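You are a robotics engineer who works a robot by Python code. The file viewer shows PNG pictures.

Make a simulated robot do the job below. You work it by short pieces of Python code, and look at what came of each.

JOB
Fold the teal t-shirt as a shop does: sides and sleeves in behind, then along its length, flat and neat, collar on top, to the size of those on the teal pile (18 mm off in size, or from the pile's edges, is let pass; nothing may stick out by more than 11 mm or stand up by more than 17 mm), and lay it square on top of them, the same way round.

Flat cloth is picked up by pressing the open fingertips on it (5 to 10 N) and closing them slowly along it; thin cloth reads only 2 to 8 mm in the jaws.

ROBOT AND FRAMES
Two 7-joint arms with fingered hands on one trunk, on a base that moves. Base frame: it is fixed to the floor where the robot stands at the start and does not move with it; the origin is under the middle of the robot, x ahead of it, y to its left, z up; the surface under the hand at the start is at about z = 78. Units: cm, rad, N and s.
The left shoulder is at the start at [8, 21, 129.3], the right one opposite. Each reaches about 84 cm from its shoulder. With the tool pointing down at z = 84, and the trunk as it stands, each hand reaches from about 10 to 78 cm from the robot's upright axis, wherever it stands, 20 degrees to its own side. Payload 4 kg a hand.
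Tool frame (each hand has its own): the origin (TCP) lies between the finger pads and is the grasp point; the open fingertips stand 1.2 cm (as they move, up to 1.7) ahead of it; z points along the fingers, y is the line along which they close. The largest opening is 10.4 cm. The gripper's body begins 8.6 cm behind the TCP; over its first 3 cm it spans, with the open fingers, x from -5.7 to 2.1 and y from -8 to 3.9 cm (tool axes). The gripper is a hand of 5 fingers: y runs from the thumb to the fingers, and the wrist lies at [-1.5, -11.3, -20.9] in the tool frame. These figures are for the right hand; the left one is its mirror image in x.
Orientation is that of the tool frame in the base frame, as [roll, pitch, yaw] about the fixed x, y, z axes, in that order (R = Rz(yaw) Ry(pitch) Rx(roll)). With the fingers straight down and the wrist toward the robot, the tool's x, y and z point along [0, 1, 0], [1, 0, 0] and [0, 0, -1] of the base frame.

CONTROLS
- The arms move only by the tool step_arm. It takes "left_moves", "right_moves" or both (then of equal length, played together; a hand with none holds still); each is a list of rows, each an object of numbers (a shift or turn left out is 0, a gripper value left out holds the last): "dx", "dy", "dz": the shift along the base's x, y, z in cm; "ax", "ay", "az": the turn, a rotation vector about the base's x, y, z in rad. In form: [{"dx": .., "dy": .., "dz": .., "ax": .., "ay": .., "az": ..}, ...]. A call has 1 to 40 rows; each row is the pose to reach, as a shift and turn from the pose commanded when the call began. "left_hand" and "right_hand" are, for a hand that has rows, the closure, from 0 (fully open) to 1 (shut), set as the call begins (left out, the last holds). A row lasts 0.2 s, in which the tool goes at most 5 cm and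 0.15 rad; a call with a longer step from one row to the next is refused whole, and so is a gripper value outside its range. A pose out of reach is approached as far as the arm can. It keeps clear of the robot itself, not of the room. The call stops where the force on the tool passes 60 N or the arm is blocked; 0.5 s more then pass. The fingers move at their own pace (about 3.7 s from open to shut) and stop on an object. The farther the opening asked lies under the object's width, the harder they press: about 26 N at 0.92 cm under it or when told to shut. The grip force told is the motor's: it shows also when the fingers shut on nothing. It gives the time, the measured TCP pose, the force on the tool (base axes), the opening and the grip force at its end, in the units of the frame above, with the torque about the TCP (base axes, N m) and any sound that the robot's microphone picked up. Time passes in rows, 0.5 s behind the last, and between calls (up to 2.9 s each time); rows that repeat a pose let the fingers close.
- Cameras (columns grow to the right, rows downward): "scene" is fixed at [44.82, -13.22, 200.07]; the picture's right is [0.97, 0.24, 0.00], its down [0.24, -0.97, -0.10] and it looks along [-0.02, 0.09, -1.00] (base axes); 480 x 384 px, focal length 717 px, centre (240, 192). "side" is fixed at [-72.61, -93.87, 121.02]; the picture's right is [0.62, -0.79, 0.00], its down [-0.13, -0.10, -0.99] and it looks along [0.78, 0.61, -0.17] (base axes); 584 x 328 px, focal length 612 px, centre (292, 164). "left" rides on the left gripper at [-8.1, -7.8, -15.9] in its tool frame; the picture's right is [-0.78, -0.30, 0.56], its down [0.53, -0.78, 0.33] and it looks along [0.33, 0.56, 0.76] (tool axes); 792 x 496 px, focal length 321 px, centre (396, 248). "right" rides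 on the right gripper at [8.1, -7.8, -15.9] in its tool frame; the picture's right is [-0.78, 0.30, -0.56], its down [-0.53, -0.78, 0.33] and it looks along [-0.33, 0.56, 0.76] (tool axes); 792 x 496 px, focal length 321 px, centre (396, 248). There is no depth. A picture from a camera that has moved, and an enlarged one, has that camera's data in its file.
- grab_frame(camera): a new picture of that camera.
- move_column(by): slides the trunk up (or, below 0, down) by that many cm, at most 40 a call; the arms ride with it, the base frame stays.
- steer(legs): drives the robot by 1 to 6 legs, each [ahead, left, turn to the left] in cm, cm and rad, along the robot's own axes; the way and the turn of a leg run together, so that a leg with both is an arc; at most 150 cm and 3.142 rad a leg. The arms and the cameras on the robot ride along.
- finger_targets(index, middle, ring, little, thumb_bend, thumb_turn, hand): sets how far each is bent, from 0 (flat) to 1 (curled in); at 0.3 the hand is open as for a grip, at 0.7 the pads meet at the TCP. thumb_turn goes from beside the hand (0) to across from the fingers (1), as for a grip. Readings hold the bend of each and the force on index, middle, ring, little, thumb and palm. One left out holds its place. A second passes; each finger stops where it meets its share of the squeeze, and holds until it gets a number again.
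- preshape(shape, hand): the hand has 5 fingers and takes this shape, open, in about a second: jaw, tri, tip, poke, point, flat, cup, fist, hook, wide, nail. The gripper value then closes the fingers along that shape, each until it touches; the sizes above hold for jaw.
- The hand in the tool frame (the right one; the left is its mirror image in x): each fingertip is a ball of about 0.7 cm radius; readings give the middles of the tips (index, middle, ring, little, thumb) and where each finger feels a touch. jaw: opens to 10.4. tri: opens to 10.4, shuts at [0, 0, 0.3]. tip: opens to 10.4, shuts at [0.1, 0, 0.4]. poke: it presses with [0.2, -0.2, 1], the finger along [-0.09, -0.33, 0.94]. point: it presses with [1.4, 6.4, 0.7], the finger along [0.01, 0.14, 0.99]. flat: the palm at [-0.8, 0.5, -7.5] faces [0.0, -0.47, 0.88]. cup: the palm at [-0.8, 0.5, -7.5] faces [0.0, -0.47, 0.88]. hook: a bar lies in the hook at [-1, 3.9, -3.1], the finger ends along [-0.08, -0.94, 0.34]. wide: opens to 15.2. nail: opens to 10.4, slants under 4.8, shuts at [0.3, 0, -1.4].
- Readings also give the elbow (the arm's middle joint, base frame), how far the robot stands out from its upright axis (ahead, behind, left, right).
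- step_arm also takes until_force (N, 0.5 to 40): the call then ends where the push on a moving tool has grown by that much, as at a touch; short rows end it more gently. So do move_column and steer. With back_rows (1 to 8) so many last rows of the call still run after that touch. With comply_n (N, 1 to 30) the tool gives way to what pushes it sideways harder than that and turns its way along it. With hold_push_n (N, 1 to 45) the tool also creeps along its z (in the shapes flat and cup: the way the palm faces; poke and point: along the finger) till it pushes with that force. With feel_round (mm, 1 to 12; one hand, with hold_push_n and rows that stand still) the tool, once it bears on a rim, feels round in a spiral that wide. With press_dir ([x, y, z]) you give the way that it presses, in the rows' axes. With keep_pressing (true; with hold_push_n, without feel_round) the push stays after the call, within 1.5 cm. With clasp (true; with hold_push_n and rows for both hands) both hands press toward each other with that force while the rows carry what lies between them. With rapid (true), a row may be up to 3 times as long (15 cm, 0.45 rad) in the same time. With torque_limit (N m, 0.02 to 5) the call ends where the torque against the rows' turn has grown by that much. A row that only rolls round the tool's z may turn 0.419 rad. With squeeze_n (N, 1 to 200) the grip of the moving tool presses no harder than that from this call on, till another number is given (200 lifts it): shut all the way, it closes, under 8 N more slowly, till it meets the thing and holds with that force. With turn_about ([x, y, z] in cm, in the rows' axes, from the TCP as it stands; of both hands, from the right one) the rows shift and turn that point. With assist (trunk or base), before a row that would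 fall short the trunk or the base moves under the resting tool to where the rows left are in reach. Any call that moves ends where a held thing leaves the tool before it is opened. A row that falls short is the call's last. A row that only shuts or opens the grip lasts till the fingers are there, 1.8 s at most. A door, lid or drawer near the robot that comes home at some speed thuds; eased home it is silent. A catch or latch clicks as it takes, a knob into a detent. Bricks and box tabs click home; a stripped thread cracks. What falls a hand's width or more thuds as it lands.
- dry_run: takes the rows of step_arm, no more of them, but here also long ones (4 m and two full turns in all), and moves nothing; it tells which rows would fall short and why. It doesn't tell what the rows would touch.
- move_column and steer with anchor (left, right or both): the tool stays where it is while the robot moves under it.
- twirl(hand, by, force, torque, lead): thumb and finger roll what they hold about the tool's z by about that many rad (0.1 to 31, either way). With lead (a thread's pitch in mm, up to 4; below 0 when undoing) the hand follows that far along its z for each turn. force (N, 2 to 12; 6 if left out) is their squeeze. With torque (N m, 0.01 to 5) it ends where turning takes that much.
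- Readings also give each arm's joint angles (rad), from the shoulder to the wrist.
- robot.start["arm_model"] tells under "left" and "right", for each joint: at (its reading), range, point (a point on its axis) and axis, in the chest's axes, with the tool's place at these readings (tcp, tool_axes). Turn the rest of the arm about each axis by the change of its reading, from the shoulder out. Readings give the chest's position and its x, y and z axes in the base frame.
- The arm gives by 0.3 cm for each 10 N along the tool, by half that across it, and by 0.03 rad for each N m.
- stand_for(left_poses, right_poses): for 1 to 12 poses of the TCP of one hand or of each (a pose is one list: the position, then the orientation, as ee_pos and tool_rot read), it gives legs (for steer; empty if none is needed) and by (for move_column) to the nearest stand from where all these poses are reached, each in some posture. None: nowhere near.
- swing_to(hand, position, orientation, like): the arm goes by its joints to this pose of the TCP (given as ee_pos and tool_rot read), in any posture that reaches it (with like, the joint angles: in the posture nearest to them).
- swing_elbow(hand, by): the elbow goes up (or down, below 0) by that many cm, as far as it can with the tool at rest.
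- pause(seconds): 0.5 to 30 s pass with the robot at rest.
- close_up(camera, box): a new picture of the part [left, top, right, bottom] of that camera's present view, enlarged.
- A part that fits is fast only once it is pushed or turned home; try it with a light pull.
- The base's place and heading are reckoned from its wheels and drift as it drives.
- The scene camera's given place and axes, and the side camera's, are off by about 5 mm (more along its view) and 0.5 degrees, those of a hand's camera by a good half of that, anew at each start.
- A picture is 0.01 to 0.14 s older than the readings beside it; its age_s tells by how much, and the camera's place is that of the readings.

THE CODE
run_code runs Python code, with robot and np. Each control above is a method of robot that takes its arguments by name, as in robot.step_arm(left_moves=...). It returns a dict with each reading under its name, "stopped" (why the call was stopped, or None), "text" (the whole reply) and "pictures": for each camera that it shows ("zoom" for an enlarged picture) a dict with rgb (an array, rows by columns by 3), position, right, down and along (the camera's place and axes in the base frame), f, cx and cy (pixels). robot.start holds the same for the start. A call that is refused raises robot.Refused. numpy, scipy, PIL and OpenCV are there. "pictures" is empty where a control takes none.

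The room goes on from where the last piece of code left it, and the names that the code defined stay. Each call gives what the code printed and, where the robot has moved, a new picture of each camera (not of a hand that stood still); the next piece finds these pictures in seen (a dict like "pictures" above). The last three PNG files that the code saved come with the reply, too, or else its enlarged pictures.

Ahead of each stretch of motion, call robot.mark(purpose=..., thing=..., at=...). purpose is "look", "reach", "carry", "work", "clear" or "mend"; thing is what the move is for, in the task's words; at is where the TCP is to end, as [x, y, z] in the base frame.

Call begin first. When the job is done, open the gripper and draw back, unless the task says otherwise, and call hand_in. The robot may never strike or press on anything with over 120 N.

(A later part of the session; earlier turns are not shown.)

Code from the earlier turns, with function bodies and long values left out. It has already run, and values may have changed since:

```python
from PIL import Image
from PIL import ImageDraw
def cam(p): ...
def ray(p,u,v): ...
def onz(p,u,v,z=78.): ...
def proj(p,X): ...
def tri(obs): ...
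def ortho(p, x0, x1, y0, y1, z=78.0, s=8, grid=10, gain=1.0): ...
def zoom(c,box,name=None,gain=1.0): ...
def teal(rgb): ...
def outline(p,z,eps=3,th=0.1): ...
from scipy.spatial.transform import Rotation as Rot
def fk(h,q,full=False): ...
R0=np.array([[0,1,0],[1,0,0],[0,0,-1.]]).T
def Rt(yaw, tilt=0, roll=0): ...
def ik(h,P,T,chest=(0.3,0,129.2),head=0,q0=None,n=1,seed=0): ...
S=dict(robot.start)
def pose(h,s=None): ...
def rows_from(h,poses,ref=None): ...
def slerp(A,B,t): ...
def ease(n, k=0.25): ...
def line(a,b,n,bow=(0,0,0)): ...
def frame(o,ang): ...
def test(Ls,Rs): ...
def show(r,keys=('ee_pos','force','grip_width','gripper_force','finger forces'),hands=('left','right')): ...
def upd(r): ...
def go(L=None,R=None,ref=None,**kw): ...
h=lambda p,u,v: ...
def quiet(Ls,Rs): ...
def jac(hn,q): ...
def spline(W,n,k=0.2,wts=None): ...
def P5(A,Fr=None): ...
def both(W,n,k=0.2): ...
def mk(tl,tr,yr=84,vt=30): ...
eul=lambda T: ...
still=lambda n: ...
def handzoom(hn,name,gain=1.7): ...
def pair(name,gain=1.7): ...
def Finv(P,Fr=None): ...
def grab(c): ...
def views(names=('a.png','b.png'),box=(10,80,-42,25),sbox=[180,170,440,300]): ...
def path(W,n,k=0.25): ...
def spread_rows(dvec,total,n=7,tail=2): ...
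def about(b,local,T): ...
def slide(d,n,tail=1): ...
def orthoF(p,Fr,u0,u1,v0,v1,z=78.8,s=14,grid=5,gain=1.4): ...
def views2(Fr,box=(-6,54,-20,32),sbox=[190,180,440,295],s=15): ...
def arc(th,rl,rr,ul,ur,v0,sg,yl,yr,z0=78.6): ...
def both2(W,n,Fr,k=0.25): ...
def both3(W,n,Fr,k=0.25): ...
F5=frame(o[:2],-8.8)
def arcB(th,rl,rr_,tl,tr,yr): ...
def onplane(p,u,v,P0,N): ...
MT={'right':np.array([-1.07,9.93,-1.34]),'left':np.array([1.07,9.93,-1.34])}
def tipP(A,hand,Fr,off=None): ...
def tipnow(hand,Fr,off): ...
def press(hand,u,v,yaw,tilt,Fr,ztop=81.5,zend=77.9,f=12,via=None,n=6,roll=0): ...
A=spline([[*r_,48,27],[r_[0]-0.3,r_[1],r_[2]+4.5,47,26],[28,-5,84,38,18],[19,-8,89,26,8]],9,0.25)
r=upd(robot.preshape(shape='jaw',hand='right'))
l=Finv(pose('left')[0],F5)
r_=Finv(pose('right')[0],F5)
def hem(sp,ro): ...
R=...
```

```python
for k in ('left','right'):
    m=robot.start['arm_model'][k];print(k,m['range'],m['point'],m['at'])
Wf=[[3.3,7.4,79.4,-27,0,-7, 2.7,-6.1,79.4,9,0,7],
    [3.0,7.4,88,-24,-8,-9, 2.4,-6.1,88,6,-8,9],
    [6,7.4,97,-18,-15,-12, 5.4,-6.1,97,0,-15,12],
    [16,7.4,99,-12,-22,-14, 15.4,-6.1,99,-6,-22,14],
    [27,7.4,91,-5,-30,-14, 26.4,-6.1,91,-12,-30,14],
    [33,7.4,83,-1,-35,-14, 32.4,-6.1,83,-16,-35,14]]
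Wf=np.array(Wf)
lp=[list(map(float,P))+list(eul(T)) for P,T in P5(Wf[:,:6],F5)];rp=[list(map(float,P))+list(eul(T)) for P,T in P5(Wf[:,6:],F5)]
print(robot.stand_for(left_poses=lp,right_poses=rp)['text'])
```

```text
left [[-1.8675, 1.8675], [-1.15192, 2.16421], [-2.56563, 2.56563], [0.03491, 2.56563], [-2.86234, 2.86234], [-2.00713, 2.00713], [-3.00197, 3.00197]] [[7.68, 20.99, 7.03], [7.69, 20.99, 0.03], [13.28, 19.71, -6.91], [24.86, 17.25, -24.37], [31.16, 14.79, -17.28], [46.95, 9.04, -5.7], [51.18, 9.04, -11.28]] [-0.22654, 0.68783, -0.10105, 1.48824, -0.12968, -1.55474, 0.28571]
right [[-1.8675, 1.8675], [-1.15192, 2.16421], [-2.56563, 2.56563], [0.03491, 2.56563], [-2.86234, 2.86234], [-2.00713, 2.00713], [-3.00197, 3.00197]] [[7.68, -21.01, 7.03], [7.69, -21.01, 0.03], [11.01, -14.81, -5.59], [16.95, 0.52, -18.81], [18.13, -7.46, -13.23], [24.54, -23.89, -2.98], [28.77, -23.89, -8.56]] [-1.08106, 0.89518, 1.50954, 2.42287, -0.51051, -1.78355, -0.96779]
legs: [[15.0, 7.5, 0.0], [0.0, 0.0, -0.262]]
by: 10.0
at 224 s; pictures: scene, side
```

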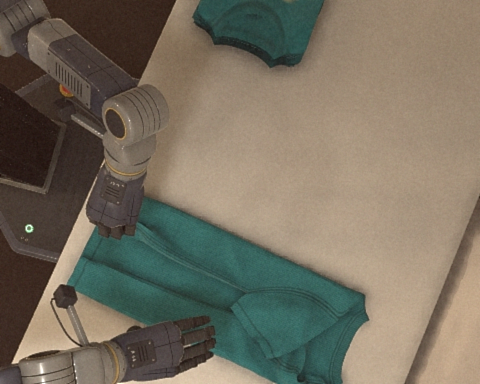

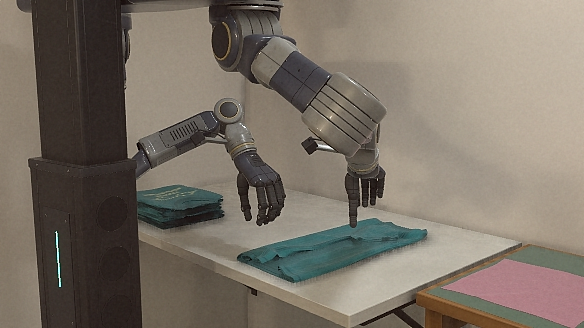

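```python
def chain(hn,poses,chest,head,q0):
    q=np.array(q0);out=[]
    for P,T in poses:
        e,q,m=ik(hn,P,T,chest=np.array(chest),head=head,q0=q)[0];out.append((e,m,q))
    return out
qL=S['left_joint angles'];qR=S['right_joint angles']
import itertools
for dx,dy,hd,cz in itertools.product((0,-8,-15),(0,-12),(0,-0.15),(124,134)):
    s=''
    for hn,A_,q0 in (('left',Wf[:,:6],qL),('right',Wf[:,6:],qR)):
        o=chain(hn,P5(A_,F5),(0.2+dx,-0.2+dy,cz),hd,q0)
        s+=' %s '%hn[0]+' '.join(('%.2f'%m if e<0.3 else 'X%.1f'%e) for e,m,q in o)
    print(dx,dy,hd,cz,s)
```

```text
0 0 0 124  l 0.71 0.42 0.46 0.64 0.70 0.39 r X7.5 X2.5 X1.3 0.37 0.71 0.71
0 0 0 134  l 0.82 0.76 0.37 0.47 0.81 X1.6 r X9.7 X5.8 0.05 0.40 0.70 0.81
0 0 -0.15 124  l 0.65 0.44 0.30 0.11 X4.9 X10.8 r X4.8 0.05 0.07 0.47 0.70 0.72
0 0 -0.15 134  l 0.73 0.70 0.37 0.31 0.78 0.27 r X6.9 X3.3 0.20 0.57 0.75 0.66
0 -12 0 124  l 0.48 0.23 0.19 0.58 0.71 0.75 r X5.9 X1.4 X2.3 0.31 0.71 0.73
0 -12 0 134  l 0.57 0.52 0.36 0.37 0.77 0.45 r X8.2 X4.9 0.13 0.42 0.73 0.83
0 -12 -0.15 124  l 0.40 0.16 X1.2 0.46 0.61 0.64 r X4.0 0.10 0.07 0.43 0.71 0.74
0 -12 -0.15 134  l 0.44 0.47 0.27 0.29 0.75 0.71 r X6.2 X2.7 0.25 0.53 0.75 0.75
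-8 0 0 124  l 0.82 0.46 0.32 0.66 0.60 X3.8 r X1.7 0.17 0.23 0.61 0.69 0.65
-8 0 0 134  l 1.06 0.82 0.44 0.67 0.31 X6.8 r X3.6 0.05 0.35 0.58 0.77 0.18
-8 0 -0.15 124  l 0.73 0.45 0.35 0.65 0.70 X1.2 r 0.05 0.31 0.33 0.69 0.69 0.37
-8 0 -0.15 134  l 0.87 0.80 0.43 0.73 0.64 X4.3 r X1.2 0.11 0.47 0.77 0.79 X1.7
-8 -12 0 124  l 0.60 0.41 0.44 0.68 0.70 X0.4 r X1.7 0.23 0.21 0.61 0.70 0.75
-8 -12 0 134  l 0.80 0.66 0.38 0.73 0.75 X3.5 r X3.7 0.05 0.37 0.70 0.78 0.37
-8 -12 -0.15 124  l 0.53 0.31 0.32 0.68 0.70 0.46 r 0.10 0.32 0.32 0.67 0.70 0.49
-8 -12 -0.15 134  l 0.71 0.58 0.39 0.26 0.75 X1.1 r X1.0 0.19 0.47 0.74 0.80 X0.8
-15 0 0 124  l 0.63 0.41 0.13 X6.9 X15.9 X22.1 r 0.14 0.43 0.47 0.68 0.68 X1.5
-15 0 0 134  l 0.58 0.47 0.20 X5.5 X16.3 X23.5 r 0.06 0.23 0.49 0.77 0.65 X4.5
-15 0 -0.15 124  l 0.86 0.41 0.10 X7.7 X16.7 X22.7 r 0.30 0.52 0.57 0.68 0.64 X3.8
-15 0 -0.15 134  l 1.14 0.83 0.66 0.77 X1.1 X9.0 r 0.22 0.41 0.69 0.77 0.37 X6.7
-15 -12 0 124  l 0.76 0.59 0.68 0.68 0.40 X5.6 r 0.23 0.42 0.45 0.68 0.70 X0.5
-15 -12 0 134  l 1.00 0.82 0.48 0.77 X0.4 X8.5 r 0.13 0.33 0.58 0.75 0.73 X3.6
-15 -12 -0.15 124  l 0.67 0.46 0.36 0.68 0.69 X3.1 r 0.39 0.52 0.57 0.67 0.70 X3.0
-15 -12 -0.15 134  l 0.90 0.74 0.44 0.77 0.46 X6.0 r 0.29 0.52 0.69 0.76 0.46 X6.0
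at 224 s; pictures: none, as the robot has not moved
```

```python
Wf=np.array([[3.3,7.4,79.4,-27,0,-7, 2.7,-6.1,79.4,9,0,7],
    [3.0,7.4,88,-24,-8,-9, 2.4,-6.1,88,6,-8,9],
    [4,7.4,98,-18,-15,-12, 3.4,-6.1,98,0,-15,12],
    [14,7.4,99,-12,-22,-14, 13.4,-6.1,99,-6,-22,14],
    [25,7.4,91,-5,-30,-14, 24.4,-6.1,91,-12,-30,14],
    [32,7.4,83,-1,-35,-14, 31.4,-6.1,83,-16,-35,14]])
for dx,dy,hd,cz in itertools.product((-8,-11),(0,-6,-12),(-0.15,-0.3),(124,118)):
    s=''
    for hn,A_,q0 in (('left',Wf[:,:6],qL),('right',Wf[:,6:],qR)):
        o=chain(hn,P5(A_,F5),(0.2+dx,-0.2+dy,cz),hd,q0)
        s+=' %s '%hn[0]+' '.join(('%.2f'%m if e<0.3 else 'X%.1f'%e) for e,m,q in o)
    print(dx,dy,hd,cz,s)
```

```text
-8 0 -0.15 124  l 0.73 0.45 0.37 0.65 0.70 X0.5 r 0.05 0.31 0.25 0.69 0.69 0.47
-8 0 -0.15 118  l 0.58 0.33 0.51 0.57 0.63 0.25 r 0.13 0.20 0.24 0.60 0.63 0.63
-8 0 -0.3 124  l 0.65 0.46 0.40 0.64 0.70 0.46 r 0.18 0.40 0.36 0.69 0.69 0.05
-8 0 -0.3 118  l 0.49 0.20 0.18 0.51 0.56 0.61 r 0.30 0.30 0.35 0.60 0.62 0.30
-8 -6 -0.15 124  l 0.61 0.42 0.36 0.66 0.70 0.36 r 0.05 0.29 0.22 0.65 0.70 0.56
-8 -6 -0.15 118  l 0.44 0.21 0.36 0.58 0.64 0.54 r 0.14 0.17 0.21 0.60 0.64 0.66
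-8 -6 -0.3 124  l 0.54 0.32 0.24 0.63 0.70 0.67 r 0.18 0.38 0.34 0.68 0.70 0.17
-8 -6 -0.3 118  l 0.36 0.21 0.24 0.58 0.64 0.68 r 0.30 0.28 0.33 0.60 0.63 0.40
-8 -12 -0.15 124  l 0.53 0.31 0.24 0.67 0.70 0.56 r 0.10 0.32 0.25 0.66 0.70 0.58
-8 -12 -0.15 118  l 0.35 0.19 0.24 0.59 0.64 0.67 r 0.22 0.21 0.25 0.58 0.64 0.67
-8 -12 -0.3 124  l 0.47 0.22 X1.5 X6.0 X11.4 X15.9 r 0.24 0.42 0.37 0.67 0.70 0.21
-8 -12 -0.3 118  l 0.28 0.09 X4.0 X7.8 X12.4 X16.5 r 0.37 0.31 0.36 0.59 0.63 0.42
-11 0 -0.15 124  l 0.78 0.46 0.29 0.66 0.70 X2.5 r 0.14 0.40 0.35 0.69 0.69 0.05
-11 0 -0.15 118  l 0.63 0.44 0.56 0.57 0.63 X1.4 r 0.25 0.29 0.35 0.60 0.62 0.33
-11 0 -0.3 124  l 0.70 0.46 0.43 0.65 0.70 0.07 r 0.30 0.49 0.47 0.68 0.68 X2.5
-11 0 -0.3 118  l 0.53 0.31 0.47 0.57 0.63 0.34 r 0.43 0.39 0.46 0.60 0.61 X1.3
-11 -6 -0.15 124  l 0.66 0.48 0.39 0.67 0.70 X0.7 r 0.15 0.37 0.32 0.69 0.70 0.22
-11 -6 -0.15 118  l 0.50 0.32 0.44 0.58 0.63 0.19 r 0.27 0.26 0.32 0.60 0.63 0.43
-11 -6 -0.3 124  l 0.58 0.38 0.33 0.67 0.70 0.42 r 0.31 0.47 0.44 0.68 0.69 X1.9
-11 -6 -0.3 118  l 0.41 0.22 0.32 0.58 0.64 0.58 r 0.44 0.38 0.44 0.60 0.62 X0.7
-11 -12 -0.15 124  l 0.58 0.38 0.34 0.68 0.70 0.23 r 0.22 0.40 0.35 0.67 0.70 0.26
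-11 -12 -0.15 118  l 0.41 0.21 0.33 0.59 0.63 0.44 r 0.35 0.30 0.35 0.59 0.63 0.46
-11 -12 -0.3 124  l 0.52 0.29 0.22 0.65 0.70 0.58 r 0.37 0.50 0.47 0.67 0.70 X1.7
-11 -12 -0.3 118  l 0.33 0.17 0.22 0.59 0.64 0.67 r 0.51 0.41 0.47 0.59 0.62 X0.6
at 224 s; pictures: none, as the robot has not moved
```

```python
robot.mark(purpose='reach',thing='teal t-shirt, hem corners',at=[float(x) for x in F5(3.3,7.4,79.5)])
r=upd(robot.steer(legs=[[-9,-3,-0.26]],anchor='left'));show(r);print(S['robot x, y, heading'])
l=Finv(pose('left')[0],F5);r_=Finv(pose('right')[0],F5);print(l,r_)
def ytr(hn):
    T=pose(hn)[1];e=Rot.from_matrix(T@R0.T).as_euler('xyz',degrees=True);return [e[2],-e[1],e[0]]
print(ytr('left'),ytr('right'))
p=views2(F5,sbox=[220,190,450,319])
```

```text
t 227.0 stopped None chest [-9.32, -1.95, 124.22]
  left {'ee_pos': [22.96, -9.49, 87.47], 'force': [0.0, -0.2, 0.3], 'grip_width': 3.06, 'gripper_force': 0.1, 'finger forces': [0.1, 0.0, 0.0, 0.1, 0.0, 0.1]}
  right {'ee_pos': [18.97, -37.06, 88.69], 'force': [0.9, 0.2, 0.1], 'grip_width': 9.61, 'gripper_force': 0.0, 'finger forces': [0.0, 0.0, 0.1, 0.0, 0.0, 0.2]}
[-10.06, -1.65, -0.267]
[ 2.76  6.71 87.47] [  3.03 -21.15  88.69]
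[np.float64(-100.714404125623), np.float64(-0.023339043391056254), np.float64(-0.22918313706642326)] [np.float64(10.897867722537967), np.float64(7.7115910041614475), np.float64(0.0)]
at 229 s; pictures: scene, right, left, side, a.png, b.png
```

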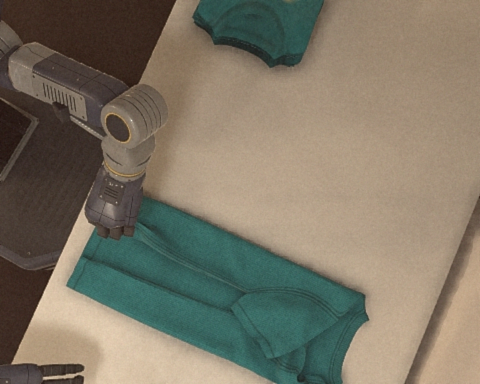

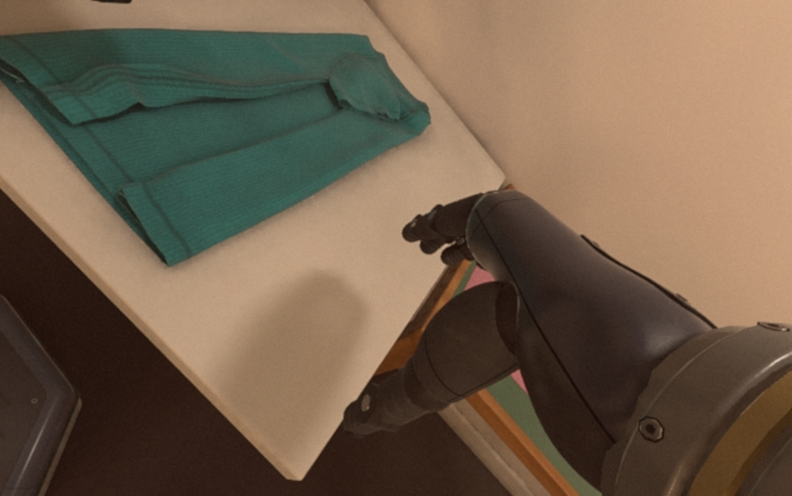

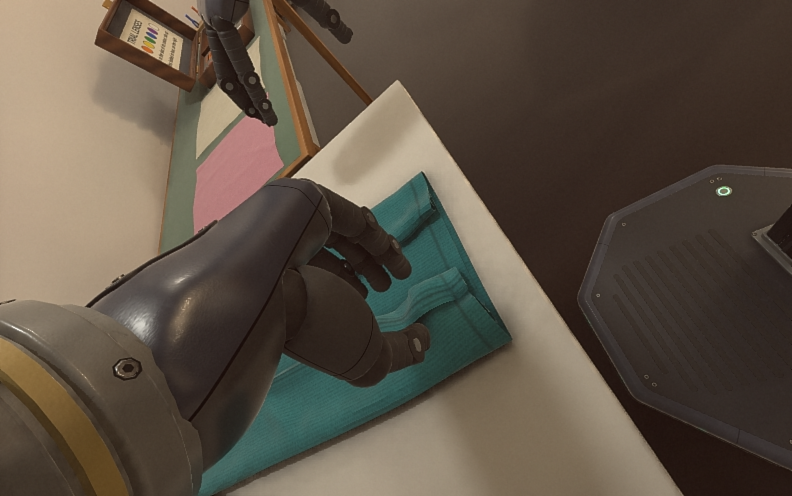

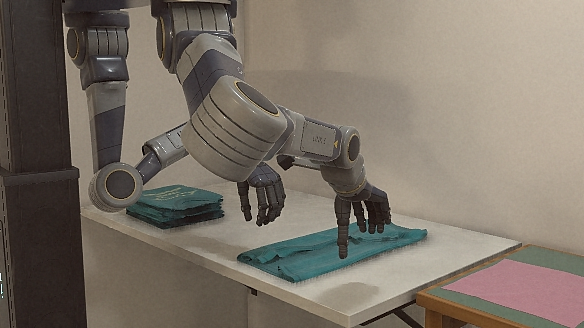

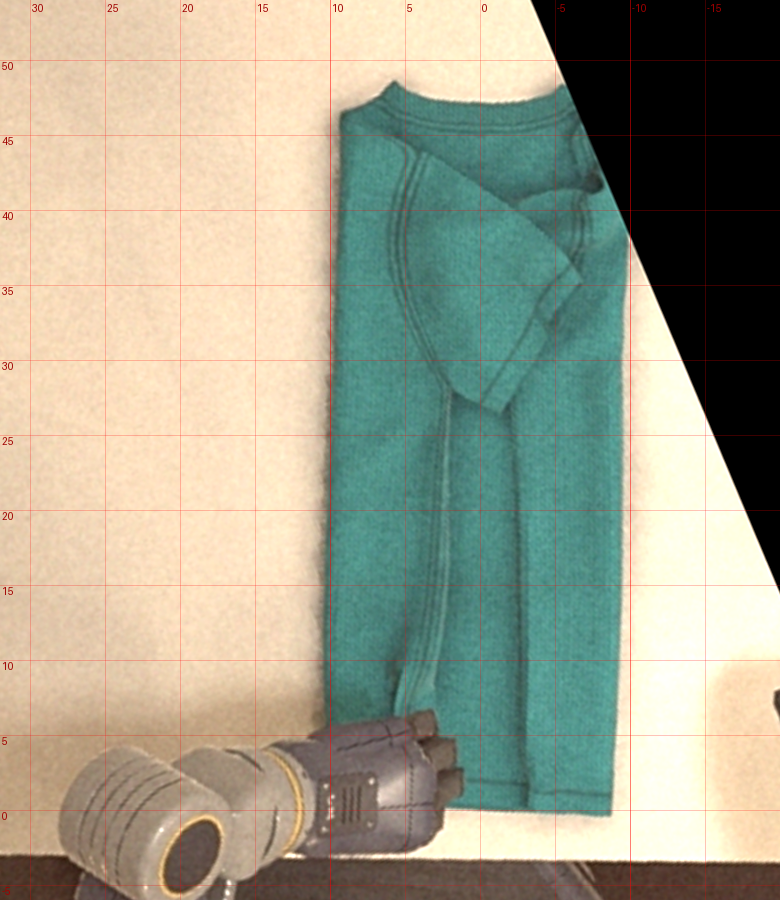

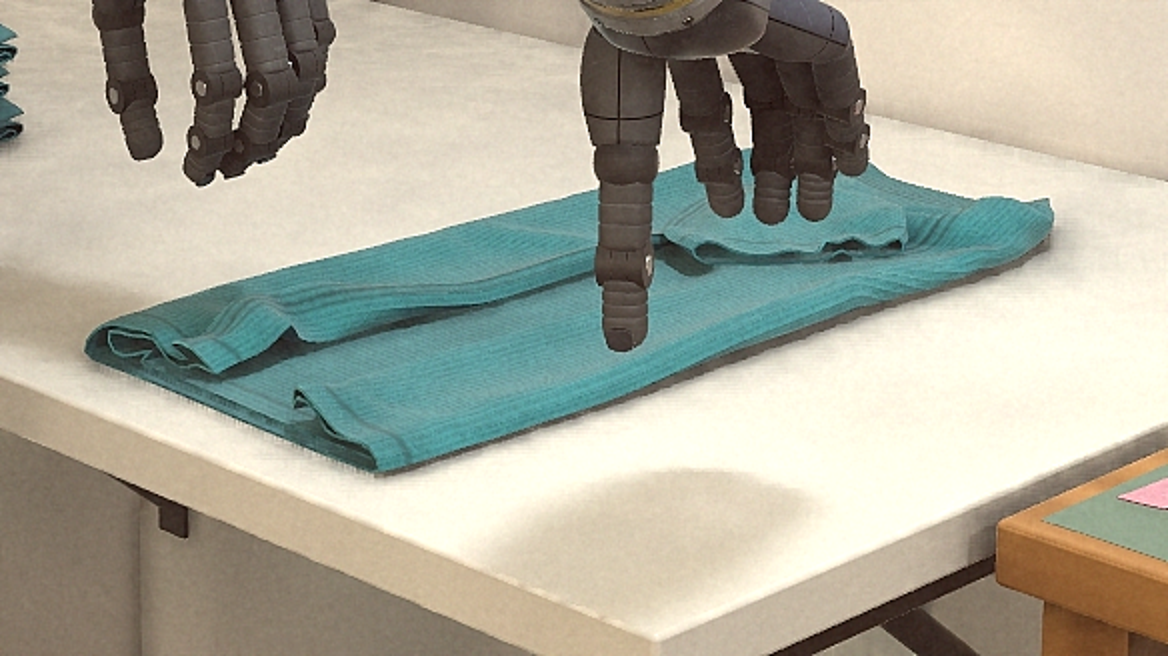

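```python
W=[[*l,*ytr('left'),*r_,*ytr('right')],
   [3.2,8.4,86.5,-62,0,-4, 3.2,-12,86.5,12,3,4],
   [3.3,7.6,83.8,-33,0,-7, 2.8,-6.8,83.8,10,0,7],
   [3.3,7.4,82,-27,0,-7, 2.7,-6.1,82,9,0,7]]
W=np.array(W,float)
A=spline(W,15,0.2,[5.,4.,1.6]);L=P5(A[:,:6],F5);R=P5(A[:,6:],F5);q=quiet(L,R);print(q)
if 'short' not in q:
    robot.mark(purpose='reach',thing='teal t-shirt, hem corners',at=[float(x) for x in F5(3.3,7.4,79.5)])
    r=go(L,R,right_hand=0.715)
    p=views2(F5,sbox=[220,200,360,279]);pair('c.png')
```

```text
every row is in reach
t 235.5 stopped None chest [-9.13, -1.88, 124.22]
  left {'ee_pos': [23.69, -8.97, 82.04], 'force': [0.3, -0.7, 0.3], 'grip_width': 3.06, 'gripper_force': 0.2, 'finger forces': [0.0, 0.0, 0.0, 0.0, 0.0, 0.1]}
  right {'ee_pos': [20.99, -22.15, 82.0], 'force': [1.0, 0.6, 0.4], 'grip_width': 3.13, 'gripper_force': 0.1, 'finger forces': [0.0, 0.0, 0.0, 0.0, 0.0, 0.0]}
at 236 s; pictures: scene, right, left, side, a.png, b.png, c.png
```

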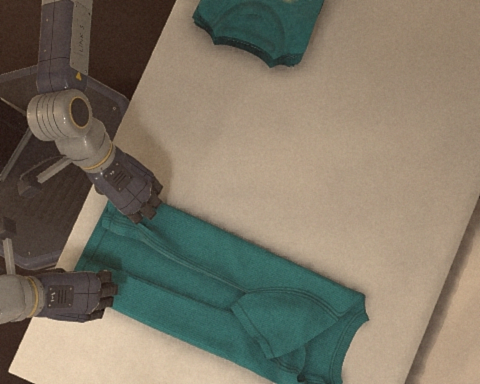

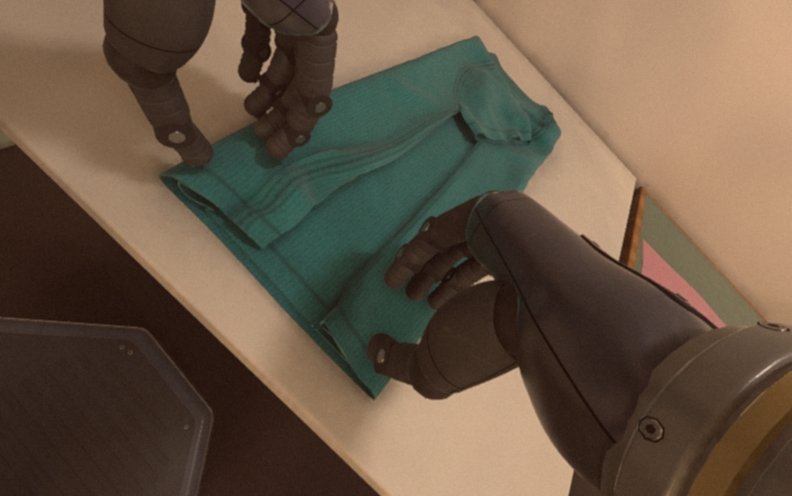

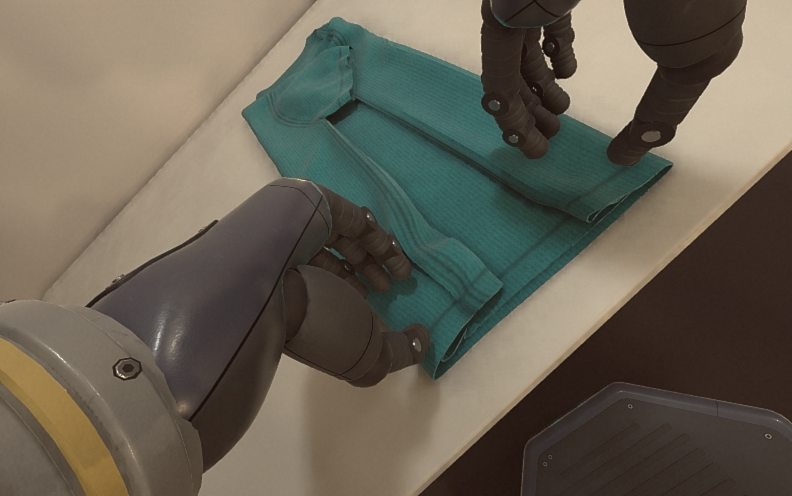

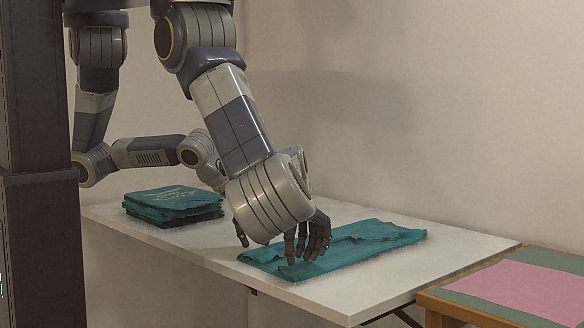

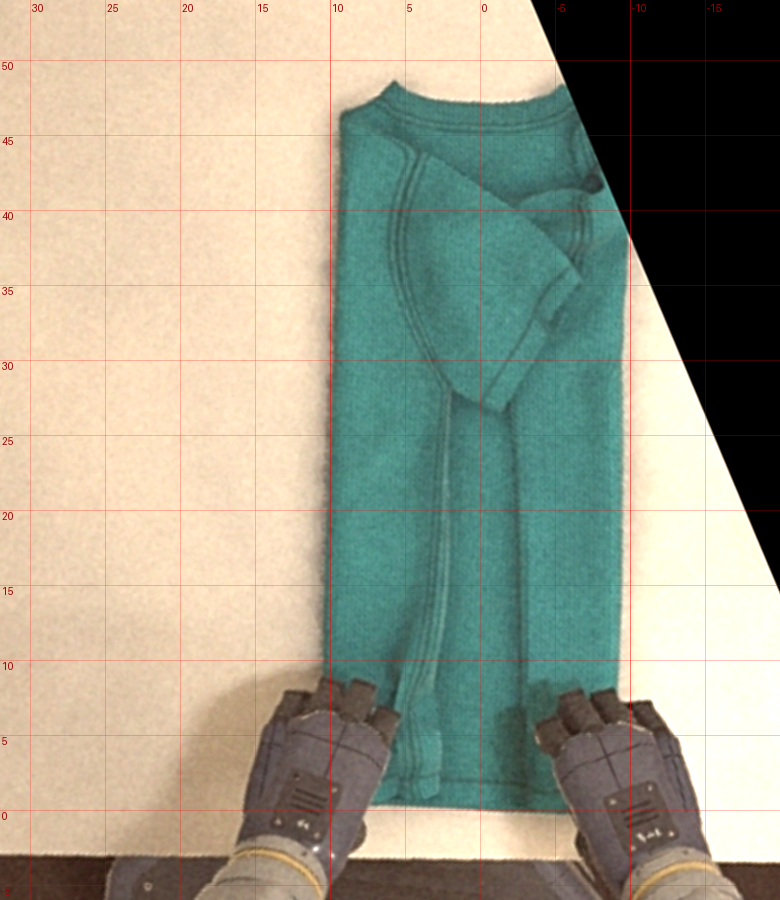

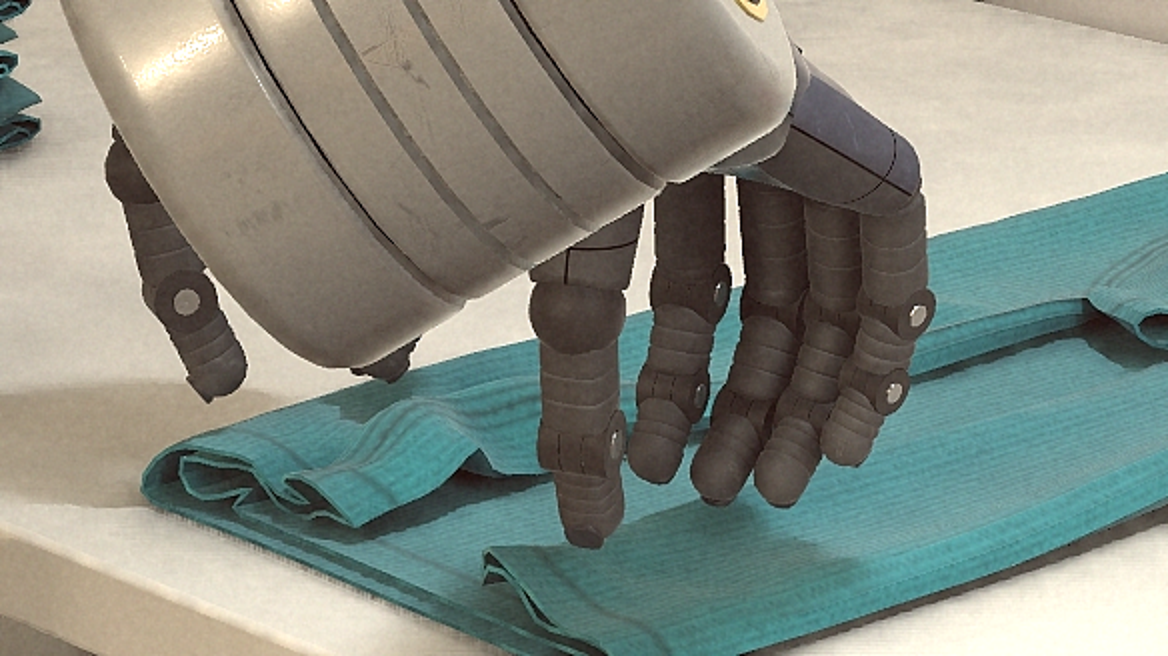

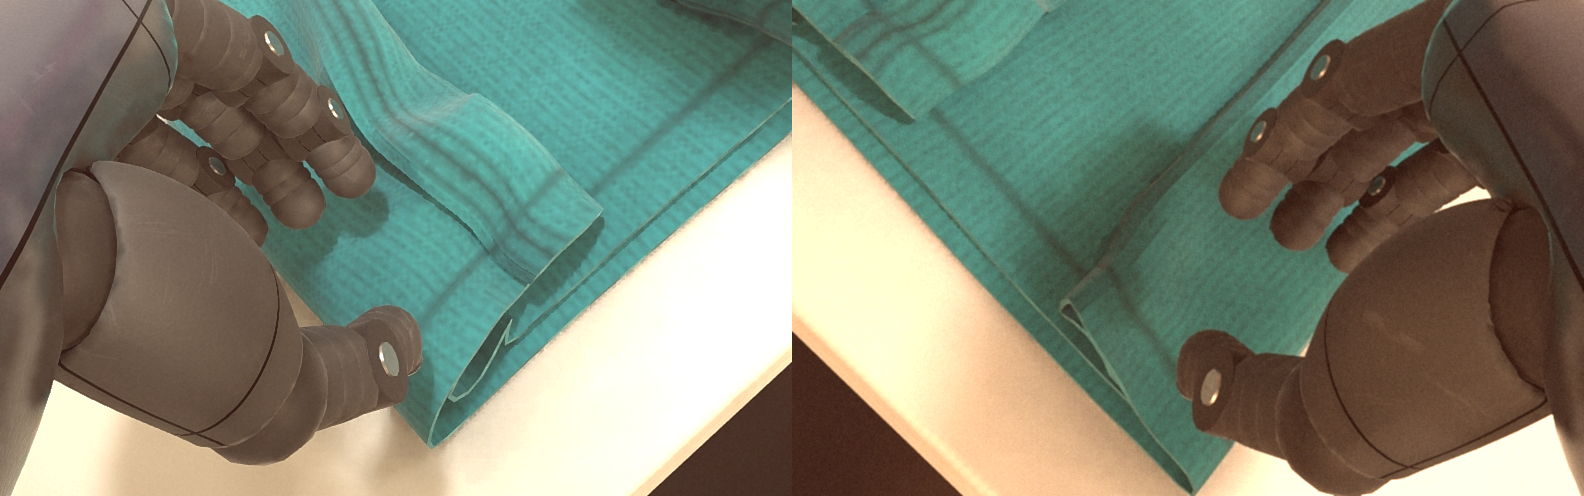

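```python
ims=[]
for hn in ('left','right'):
    z=handzoom(hn,None);P,T=pose(hn)
    I=Image.fromarray(np.clip(z['rgb'].astype(float)*1.7,0,255).astype(np.uint8));D=ImageDraw.Draw(I)
    for t in S[hn+'_fingertips']:
        c=P+T@np.array(t);g=c.copy();g[2]=78.8
        a=proj(z,np.array([c,g]));D.line([tuple(a[0]),tuple(a[1])],fill=(255,255,0));D.ellipse([a[1][0]-4,a[1][1]-4,a[1][0]+4,a[1][1]+4],outline=(255,0,0))
        print(hn,Finv(c,F5))
    ims.append(np.array(I))
Image.fromarray(np.hstack(ims)).save('a.png')
zl=handzoom('left',None);zr=handzoom('right',None)
for nm,p_,px,z in [('B corner',zl,(432,445),78.5),('B flap edge mid',zl,(490,335),79.8),('B inner edge',zl,(455,398),79.2),('A corner',zr,(1193-792,493),78.4),('A flap edge',zr,(1125-792,395),79.0)]:
    print(nm,Finv(onz(p_,*px,z),F5))
print(S['right_elbow'],S['left_elbow'])
```

```text
left [ 5.34  6.03 81.74]
left [ 5.8   7.58 81.52]
left [ 6.31  9.29 81.76]
left [ 6.98 10.71 82.68]
left [ 1.3   8.02 81.75]
right [ 4.55 -4.82 81.69]
right [ 5.17 -6.42 81.54]
right [ 5.75 -7.95 81.69]
right [ 6.38 -9.54 82.69]
right [ 0.55 -6.78 81.7 ]
B corner [ 0.1   9.05 78.5 ]
B flap edge mid [ 0.63  5.96 79.8 ]
B inner edge [ 0.32  7.7  79.2 ]
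A corner [-0.78 -9.5  78.4 ]
A flap edge [-0.39 -6.46 79.  ]
[-14.4, -44.8, 103.7] [9.0, 28.7, 97.3]
at 236 s; pictures: a.png
```

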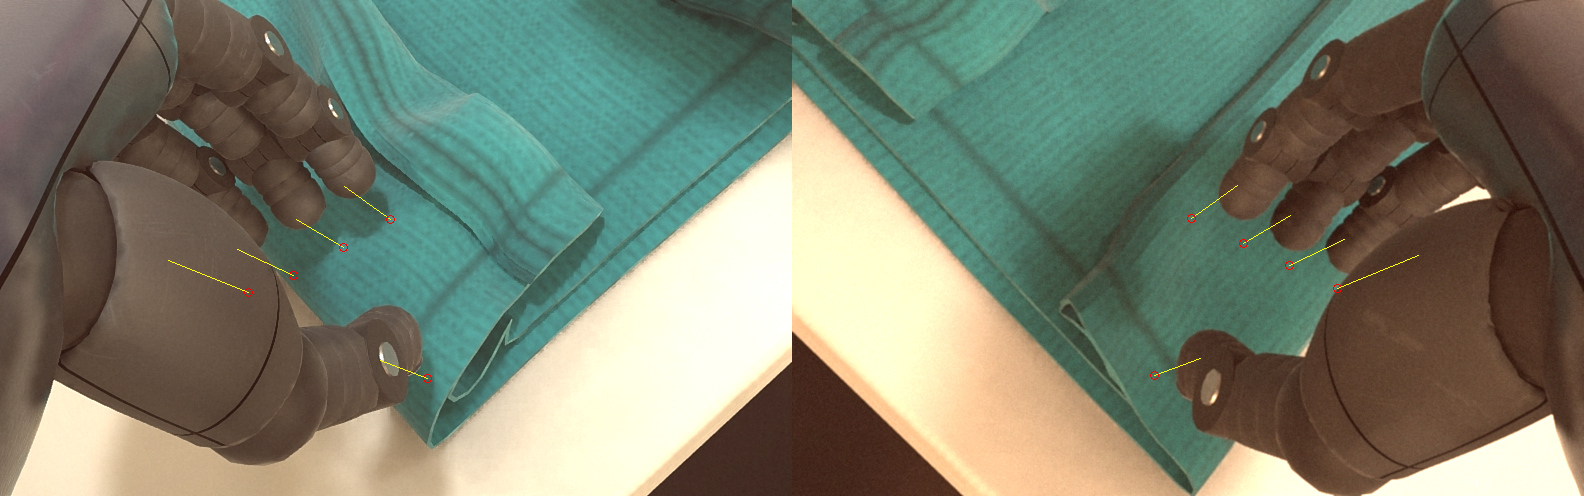

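```python
l=Finv(pose('left')[0],F5);r_=Finv(pose('right')[0],F5)
W=[[*l,-27,0,-7,*r_,9,0,7],[3.3,6.8,81.2,-27,0,-7,2.7,-6.45,81.2,9,0,7],[3.3,6.7,79.7,-27,0,-7,2.7,-6.5,79.7,9,0,7]]
L,R=both3(W,4,F5);print(quiet(L,R))
robot.mark(purpose='reach',thing='teal t-shirt, hem corners',at=[float(x) for x in L[-1][0]])
r=go(L,R)
r=upd(robot.step_arm(left_moves=still(4),right_moves=still(4),hold_push_n=6.5));show(r)
r=upd(robot.step_arm(left_moves=still(8),right_moves=still(8),hold_push_n=6.5,left_hand=1,right_hand=1));show(r)
pair('c.png')
```

```text
every row is in reach
t 236.7 stopped None chest [-9.15, -1.87, 124.23]
  left {'ee_pos': [23.49, -9.52, 79.78], 'force': [0.7, -1.6, 1.2], 'grip_width': 3.06, 'gripper_force': 0.2, 'finger forces': [0.1, 0.0, 0.1, 0.1, 0.0, 0.1]}
  right {'ee_pos': [20.89, -22.48, 79.69], 'force': [0.4, 0.3, 2.4], 'grip_width': 3.13, 'gripper_force': 0.0, 'finger forces': [0.0, 0.0, 0.0, 0.1, 0.0, 0.0]}
t 238.1 stopped None chest [-9.22, -1.86, 124.23]
  left {'ee_pos': [23.52, -9.63, 79.6], 'force': [0.7, -1.0, 7.3], 'grip_width': 2.85, 'gripper_force': 0.0, 'finger forces': [0.0, 0.1, 0.1, 0.0, 0.0, 0.0]}
  right {'ee_pos': [20.94, -22.46, 79.6], 'force': [0.3, -1.4, 7.3], 'grip_width': 2.76, 'gripper_force': 0.0, 'finger forces': [0.0, 0.0, 0.1, 0.1, 0.0, 0.1]}
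t 241.5 stopped None chest [-9.22, -1.83, 124.22]
  left {'ee_pos': [23.44, -9.58, 79.56], 'force': [-0.5, -0.4, 5.9], 'grip_width': 0.0, 'gripper_force': 25.9, 'finger forces': [0.0, 0.1, 0.0, 0.0, 0.1, 0.0]}
  right {'ee_pos': [20.89, -22.37, 79.6], 'force': [0.7, 0.5, 6.3], 'grip_width': 0.0, 'gripper_force': 26.1, 'finger forces': [0.0, 0.0, 0.0, 0.0, 0.0, 0.1]}
at 242 s; pictures: scene, right, left, side, c.png
```

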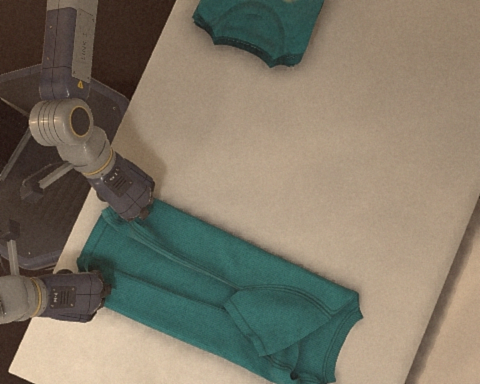

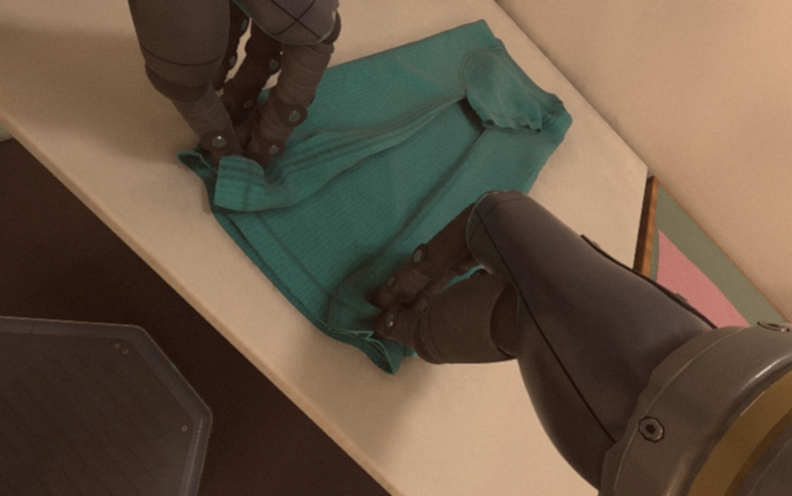

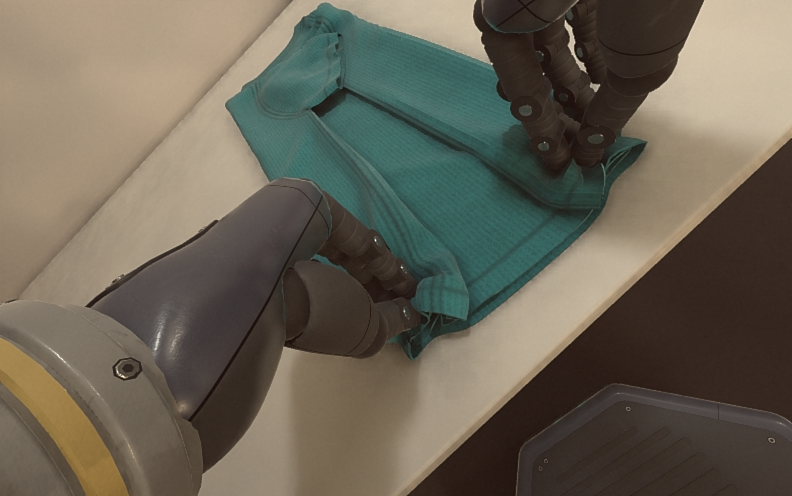

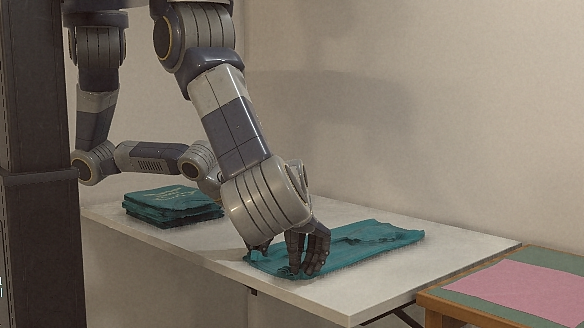

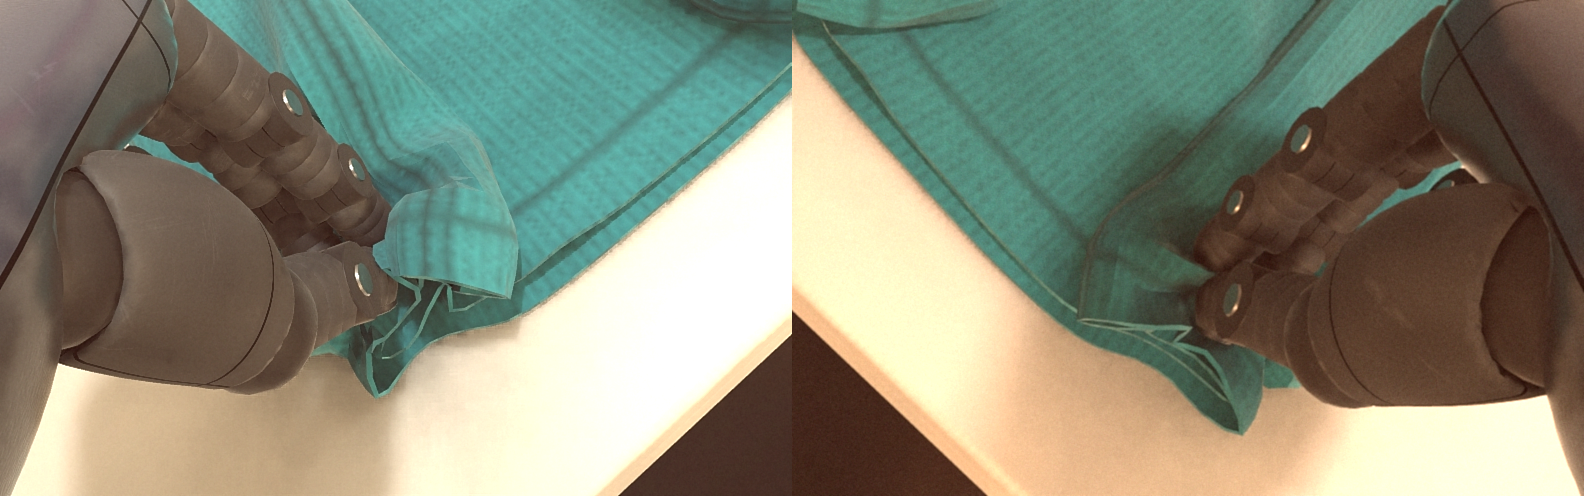

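```python
l=Finv(pose('left')[0],F5);r_=Finv(pose('right')[0],F5)
W=[[*l,-27,0,-7,*r_,9,0,7],[3.2,6.7,82,-26.5,0,-7,2.6,-6.5,82,8.5,0,7],[3.0,6.8,86,-25,-3,-8,2.4,-6.6,86,7,-3,8]]
L,R=both3(W,7,F5);print(quiet(L,R))
robot.mark(purpose='work',thing='teal t-shirt, fold along its length',at=[float(x) for x in L[-1][0]])
r=go(L,R)
p=views2(F5,sbox=[220,190,450,319]);pair('c.png')
```

```text
every row is in reach
t 243.4 stopped None chest [-9.12, -1.89, 124.22]
  left {'ee_pos': [23.2, -9.49, 85.78], 'force': [-0.3, -0.7, -0.2], 'grip_width': 0.0, 'gripper_force': 26.5, 'finger forces': [0.0, 0.0, 0.1, 0.0, 0.1, 0.0]}
  right {'ee_pos': [20.53, -22.66, 85.72], 'force': [0.2, 0.9, -1.6], 'grip_width': 0.0, 'gripper_force': 26.1, 'finger forces': [0.0, 0.1, 0.1, 0.0, 0.0, 0.0]}
at 247 s; pictures: scene, right, left, side, a.png, b.png, c.png
```

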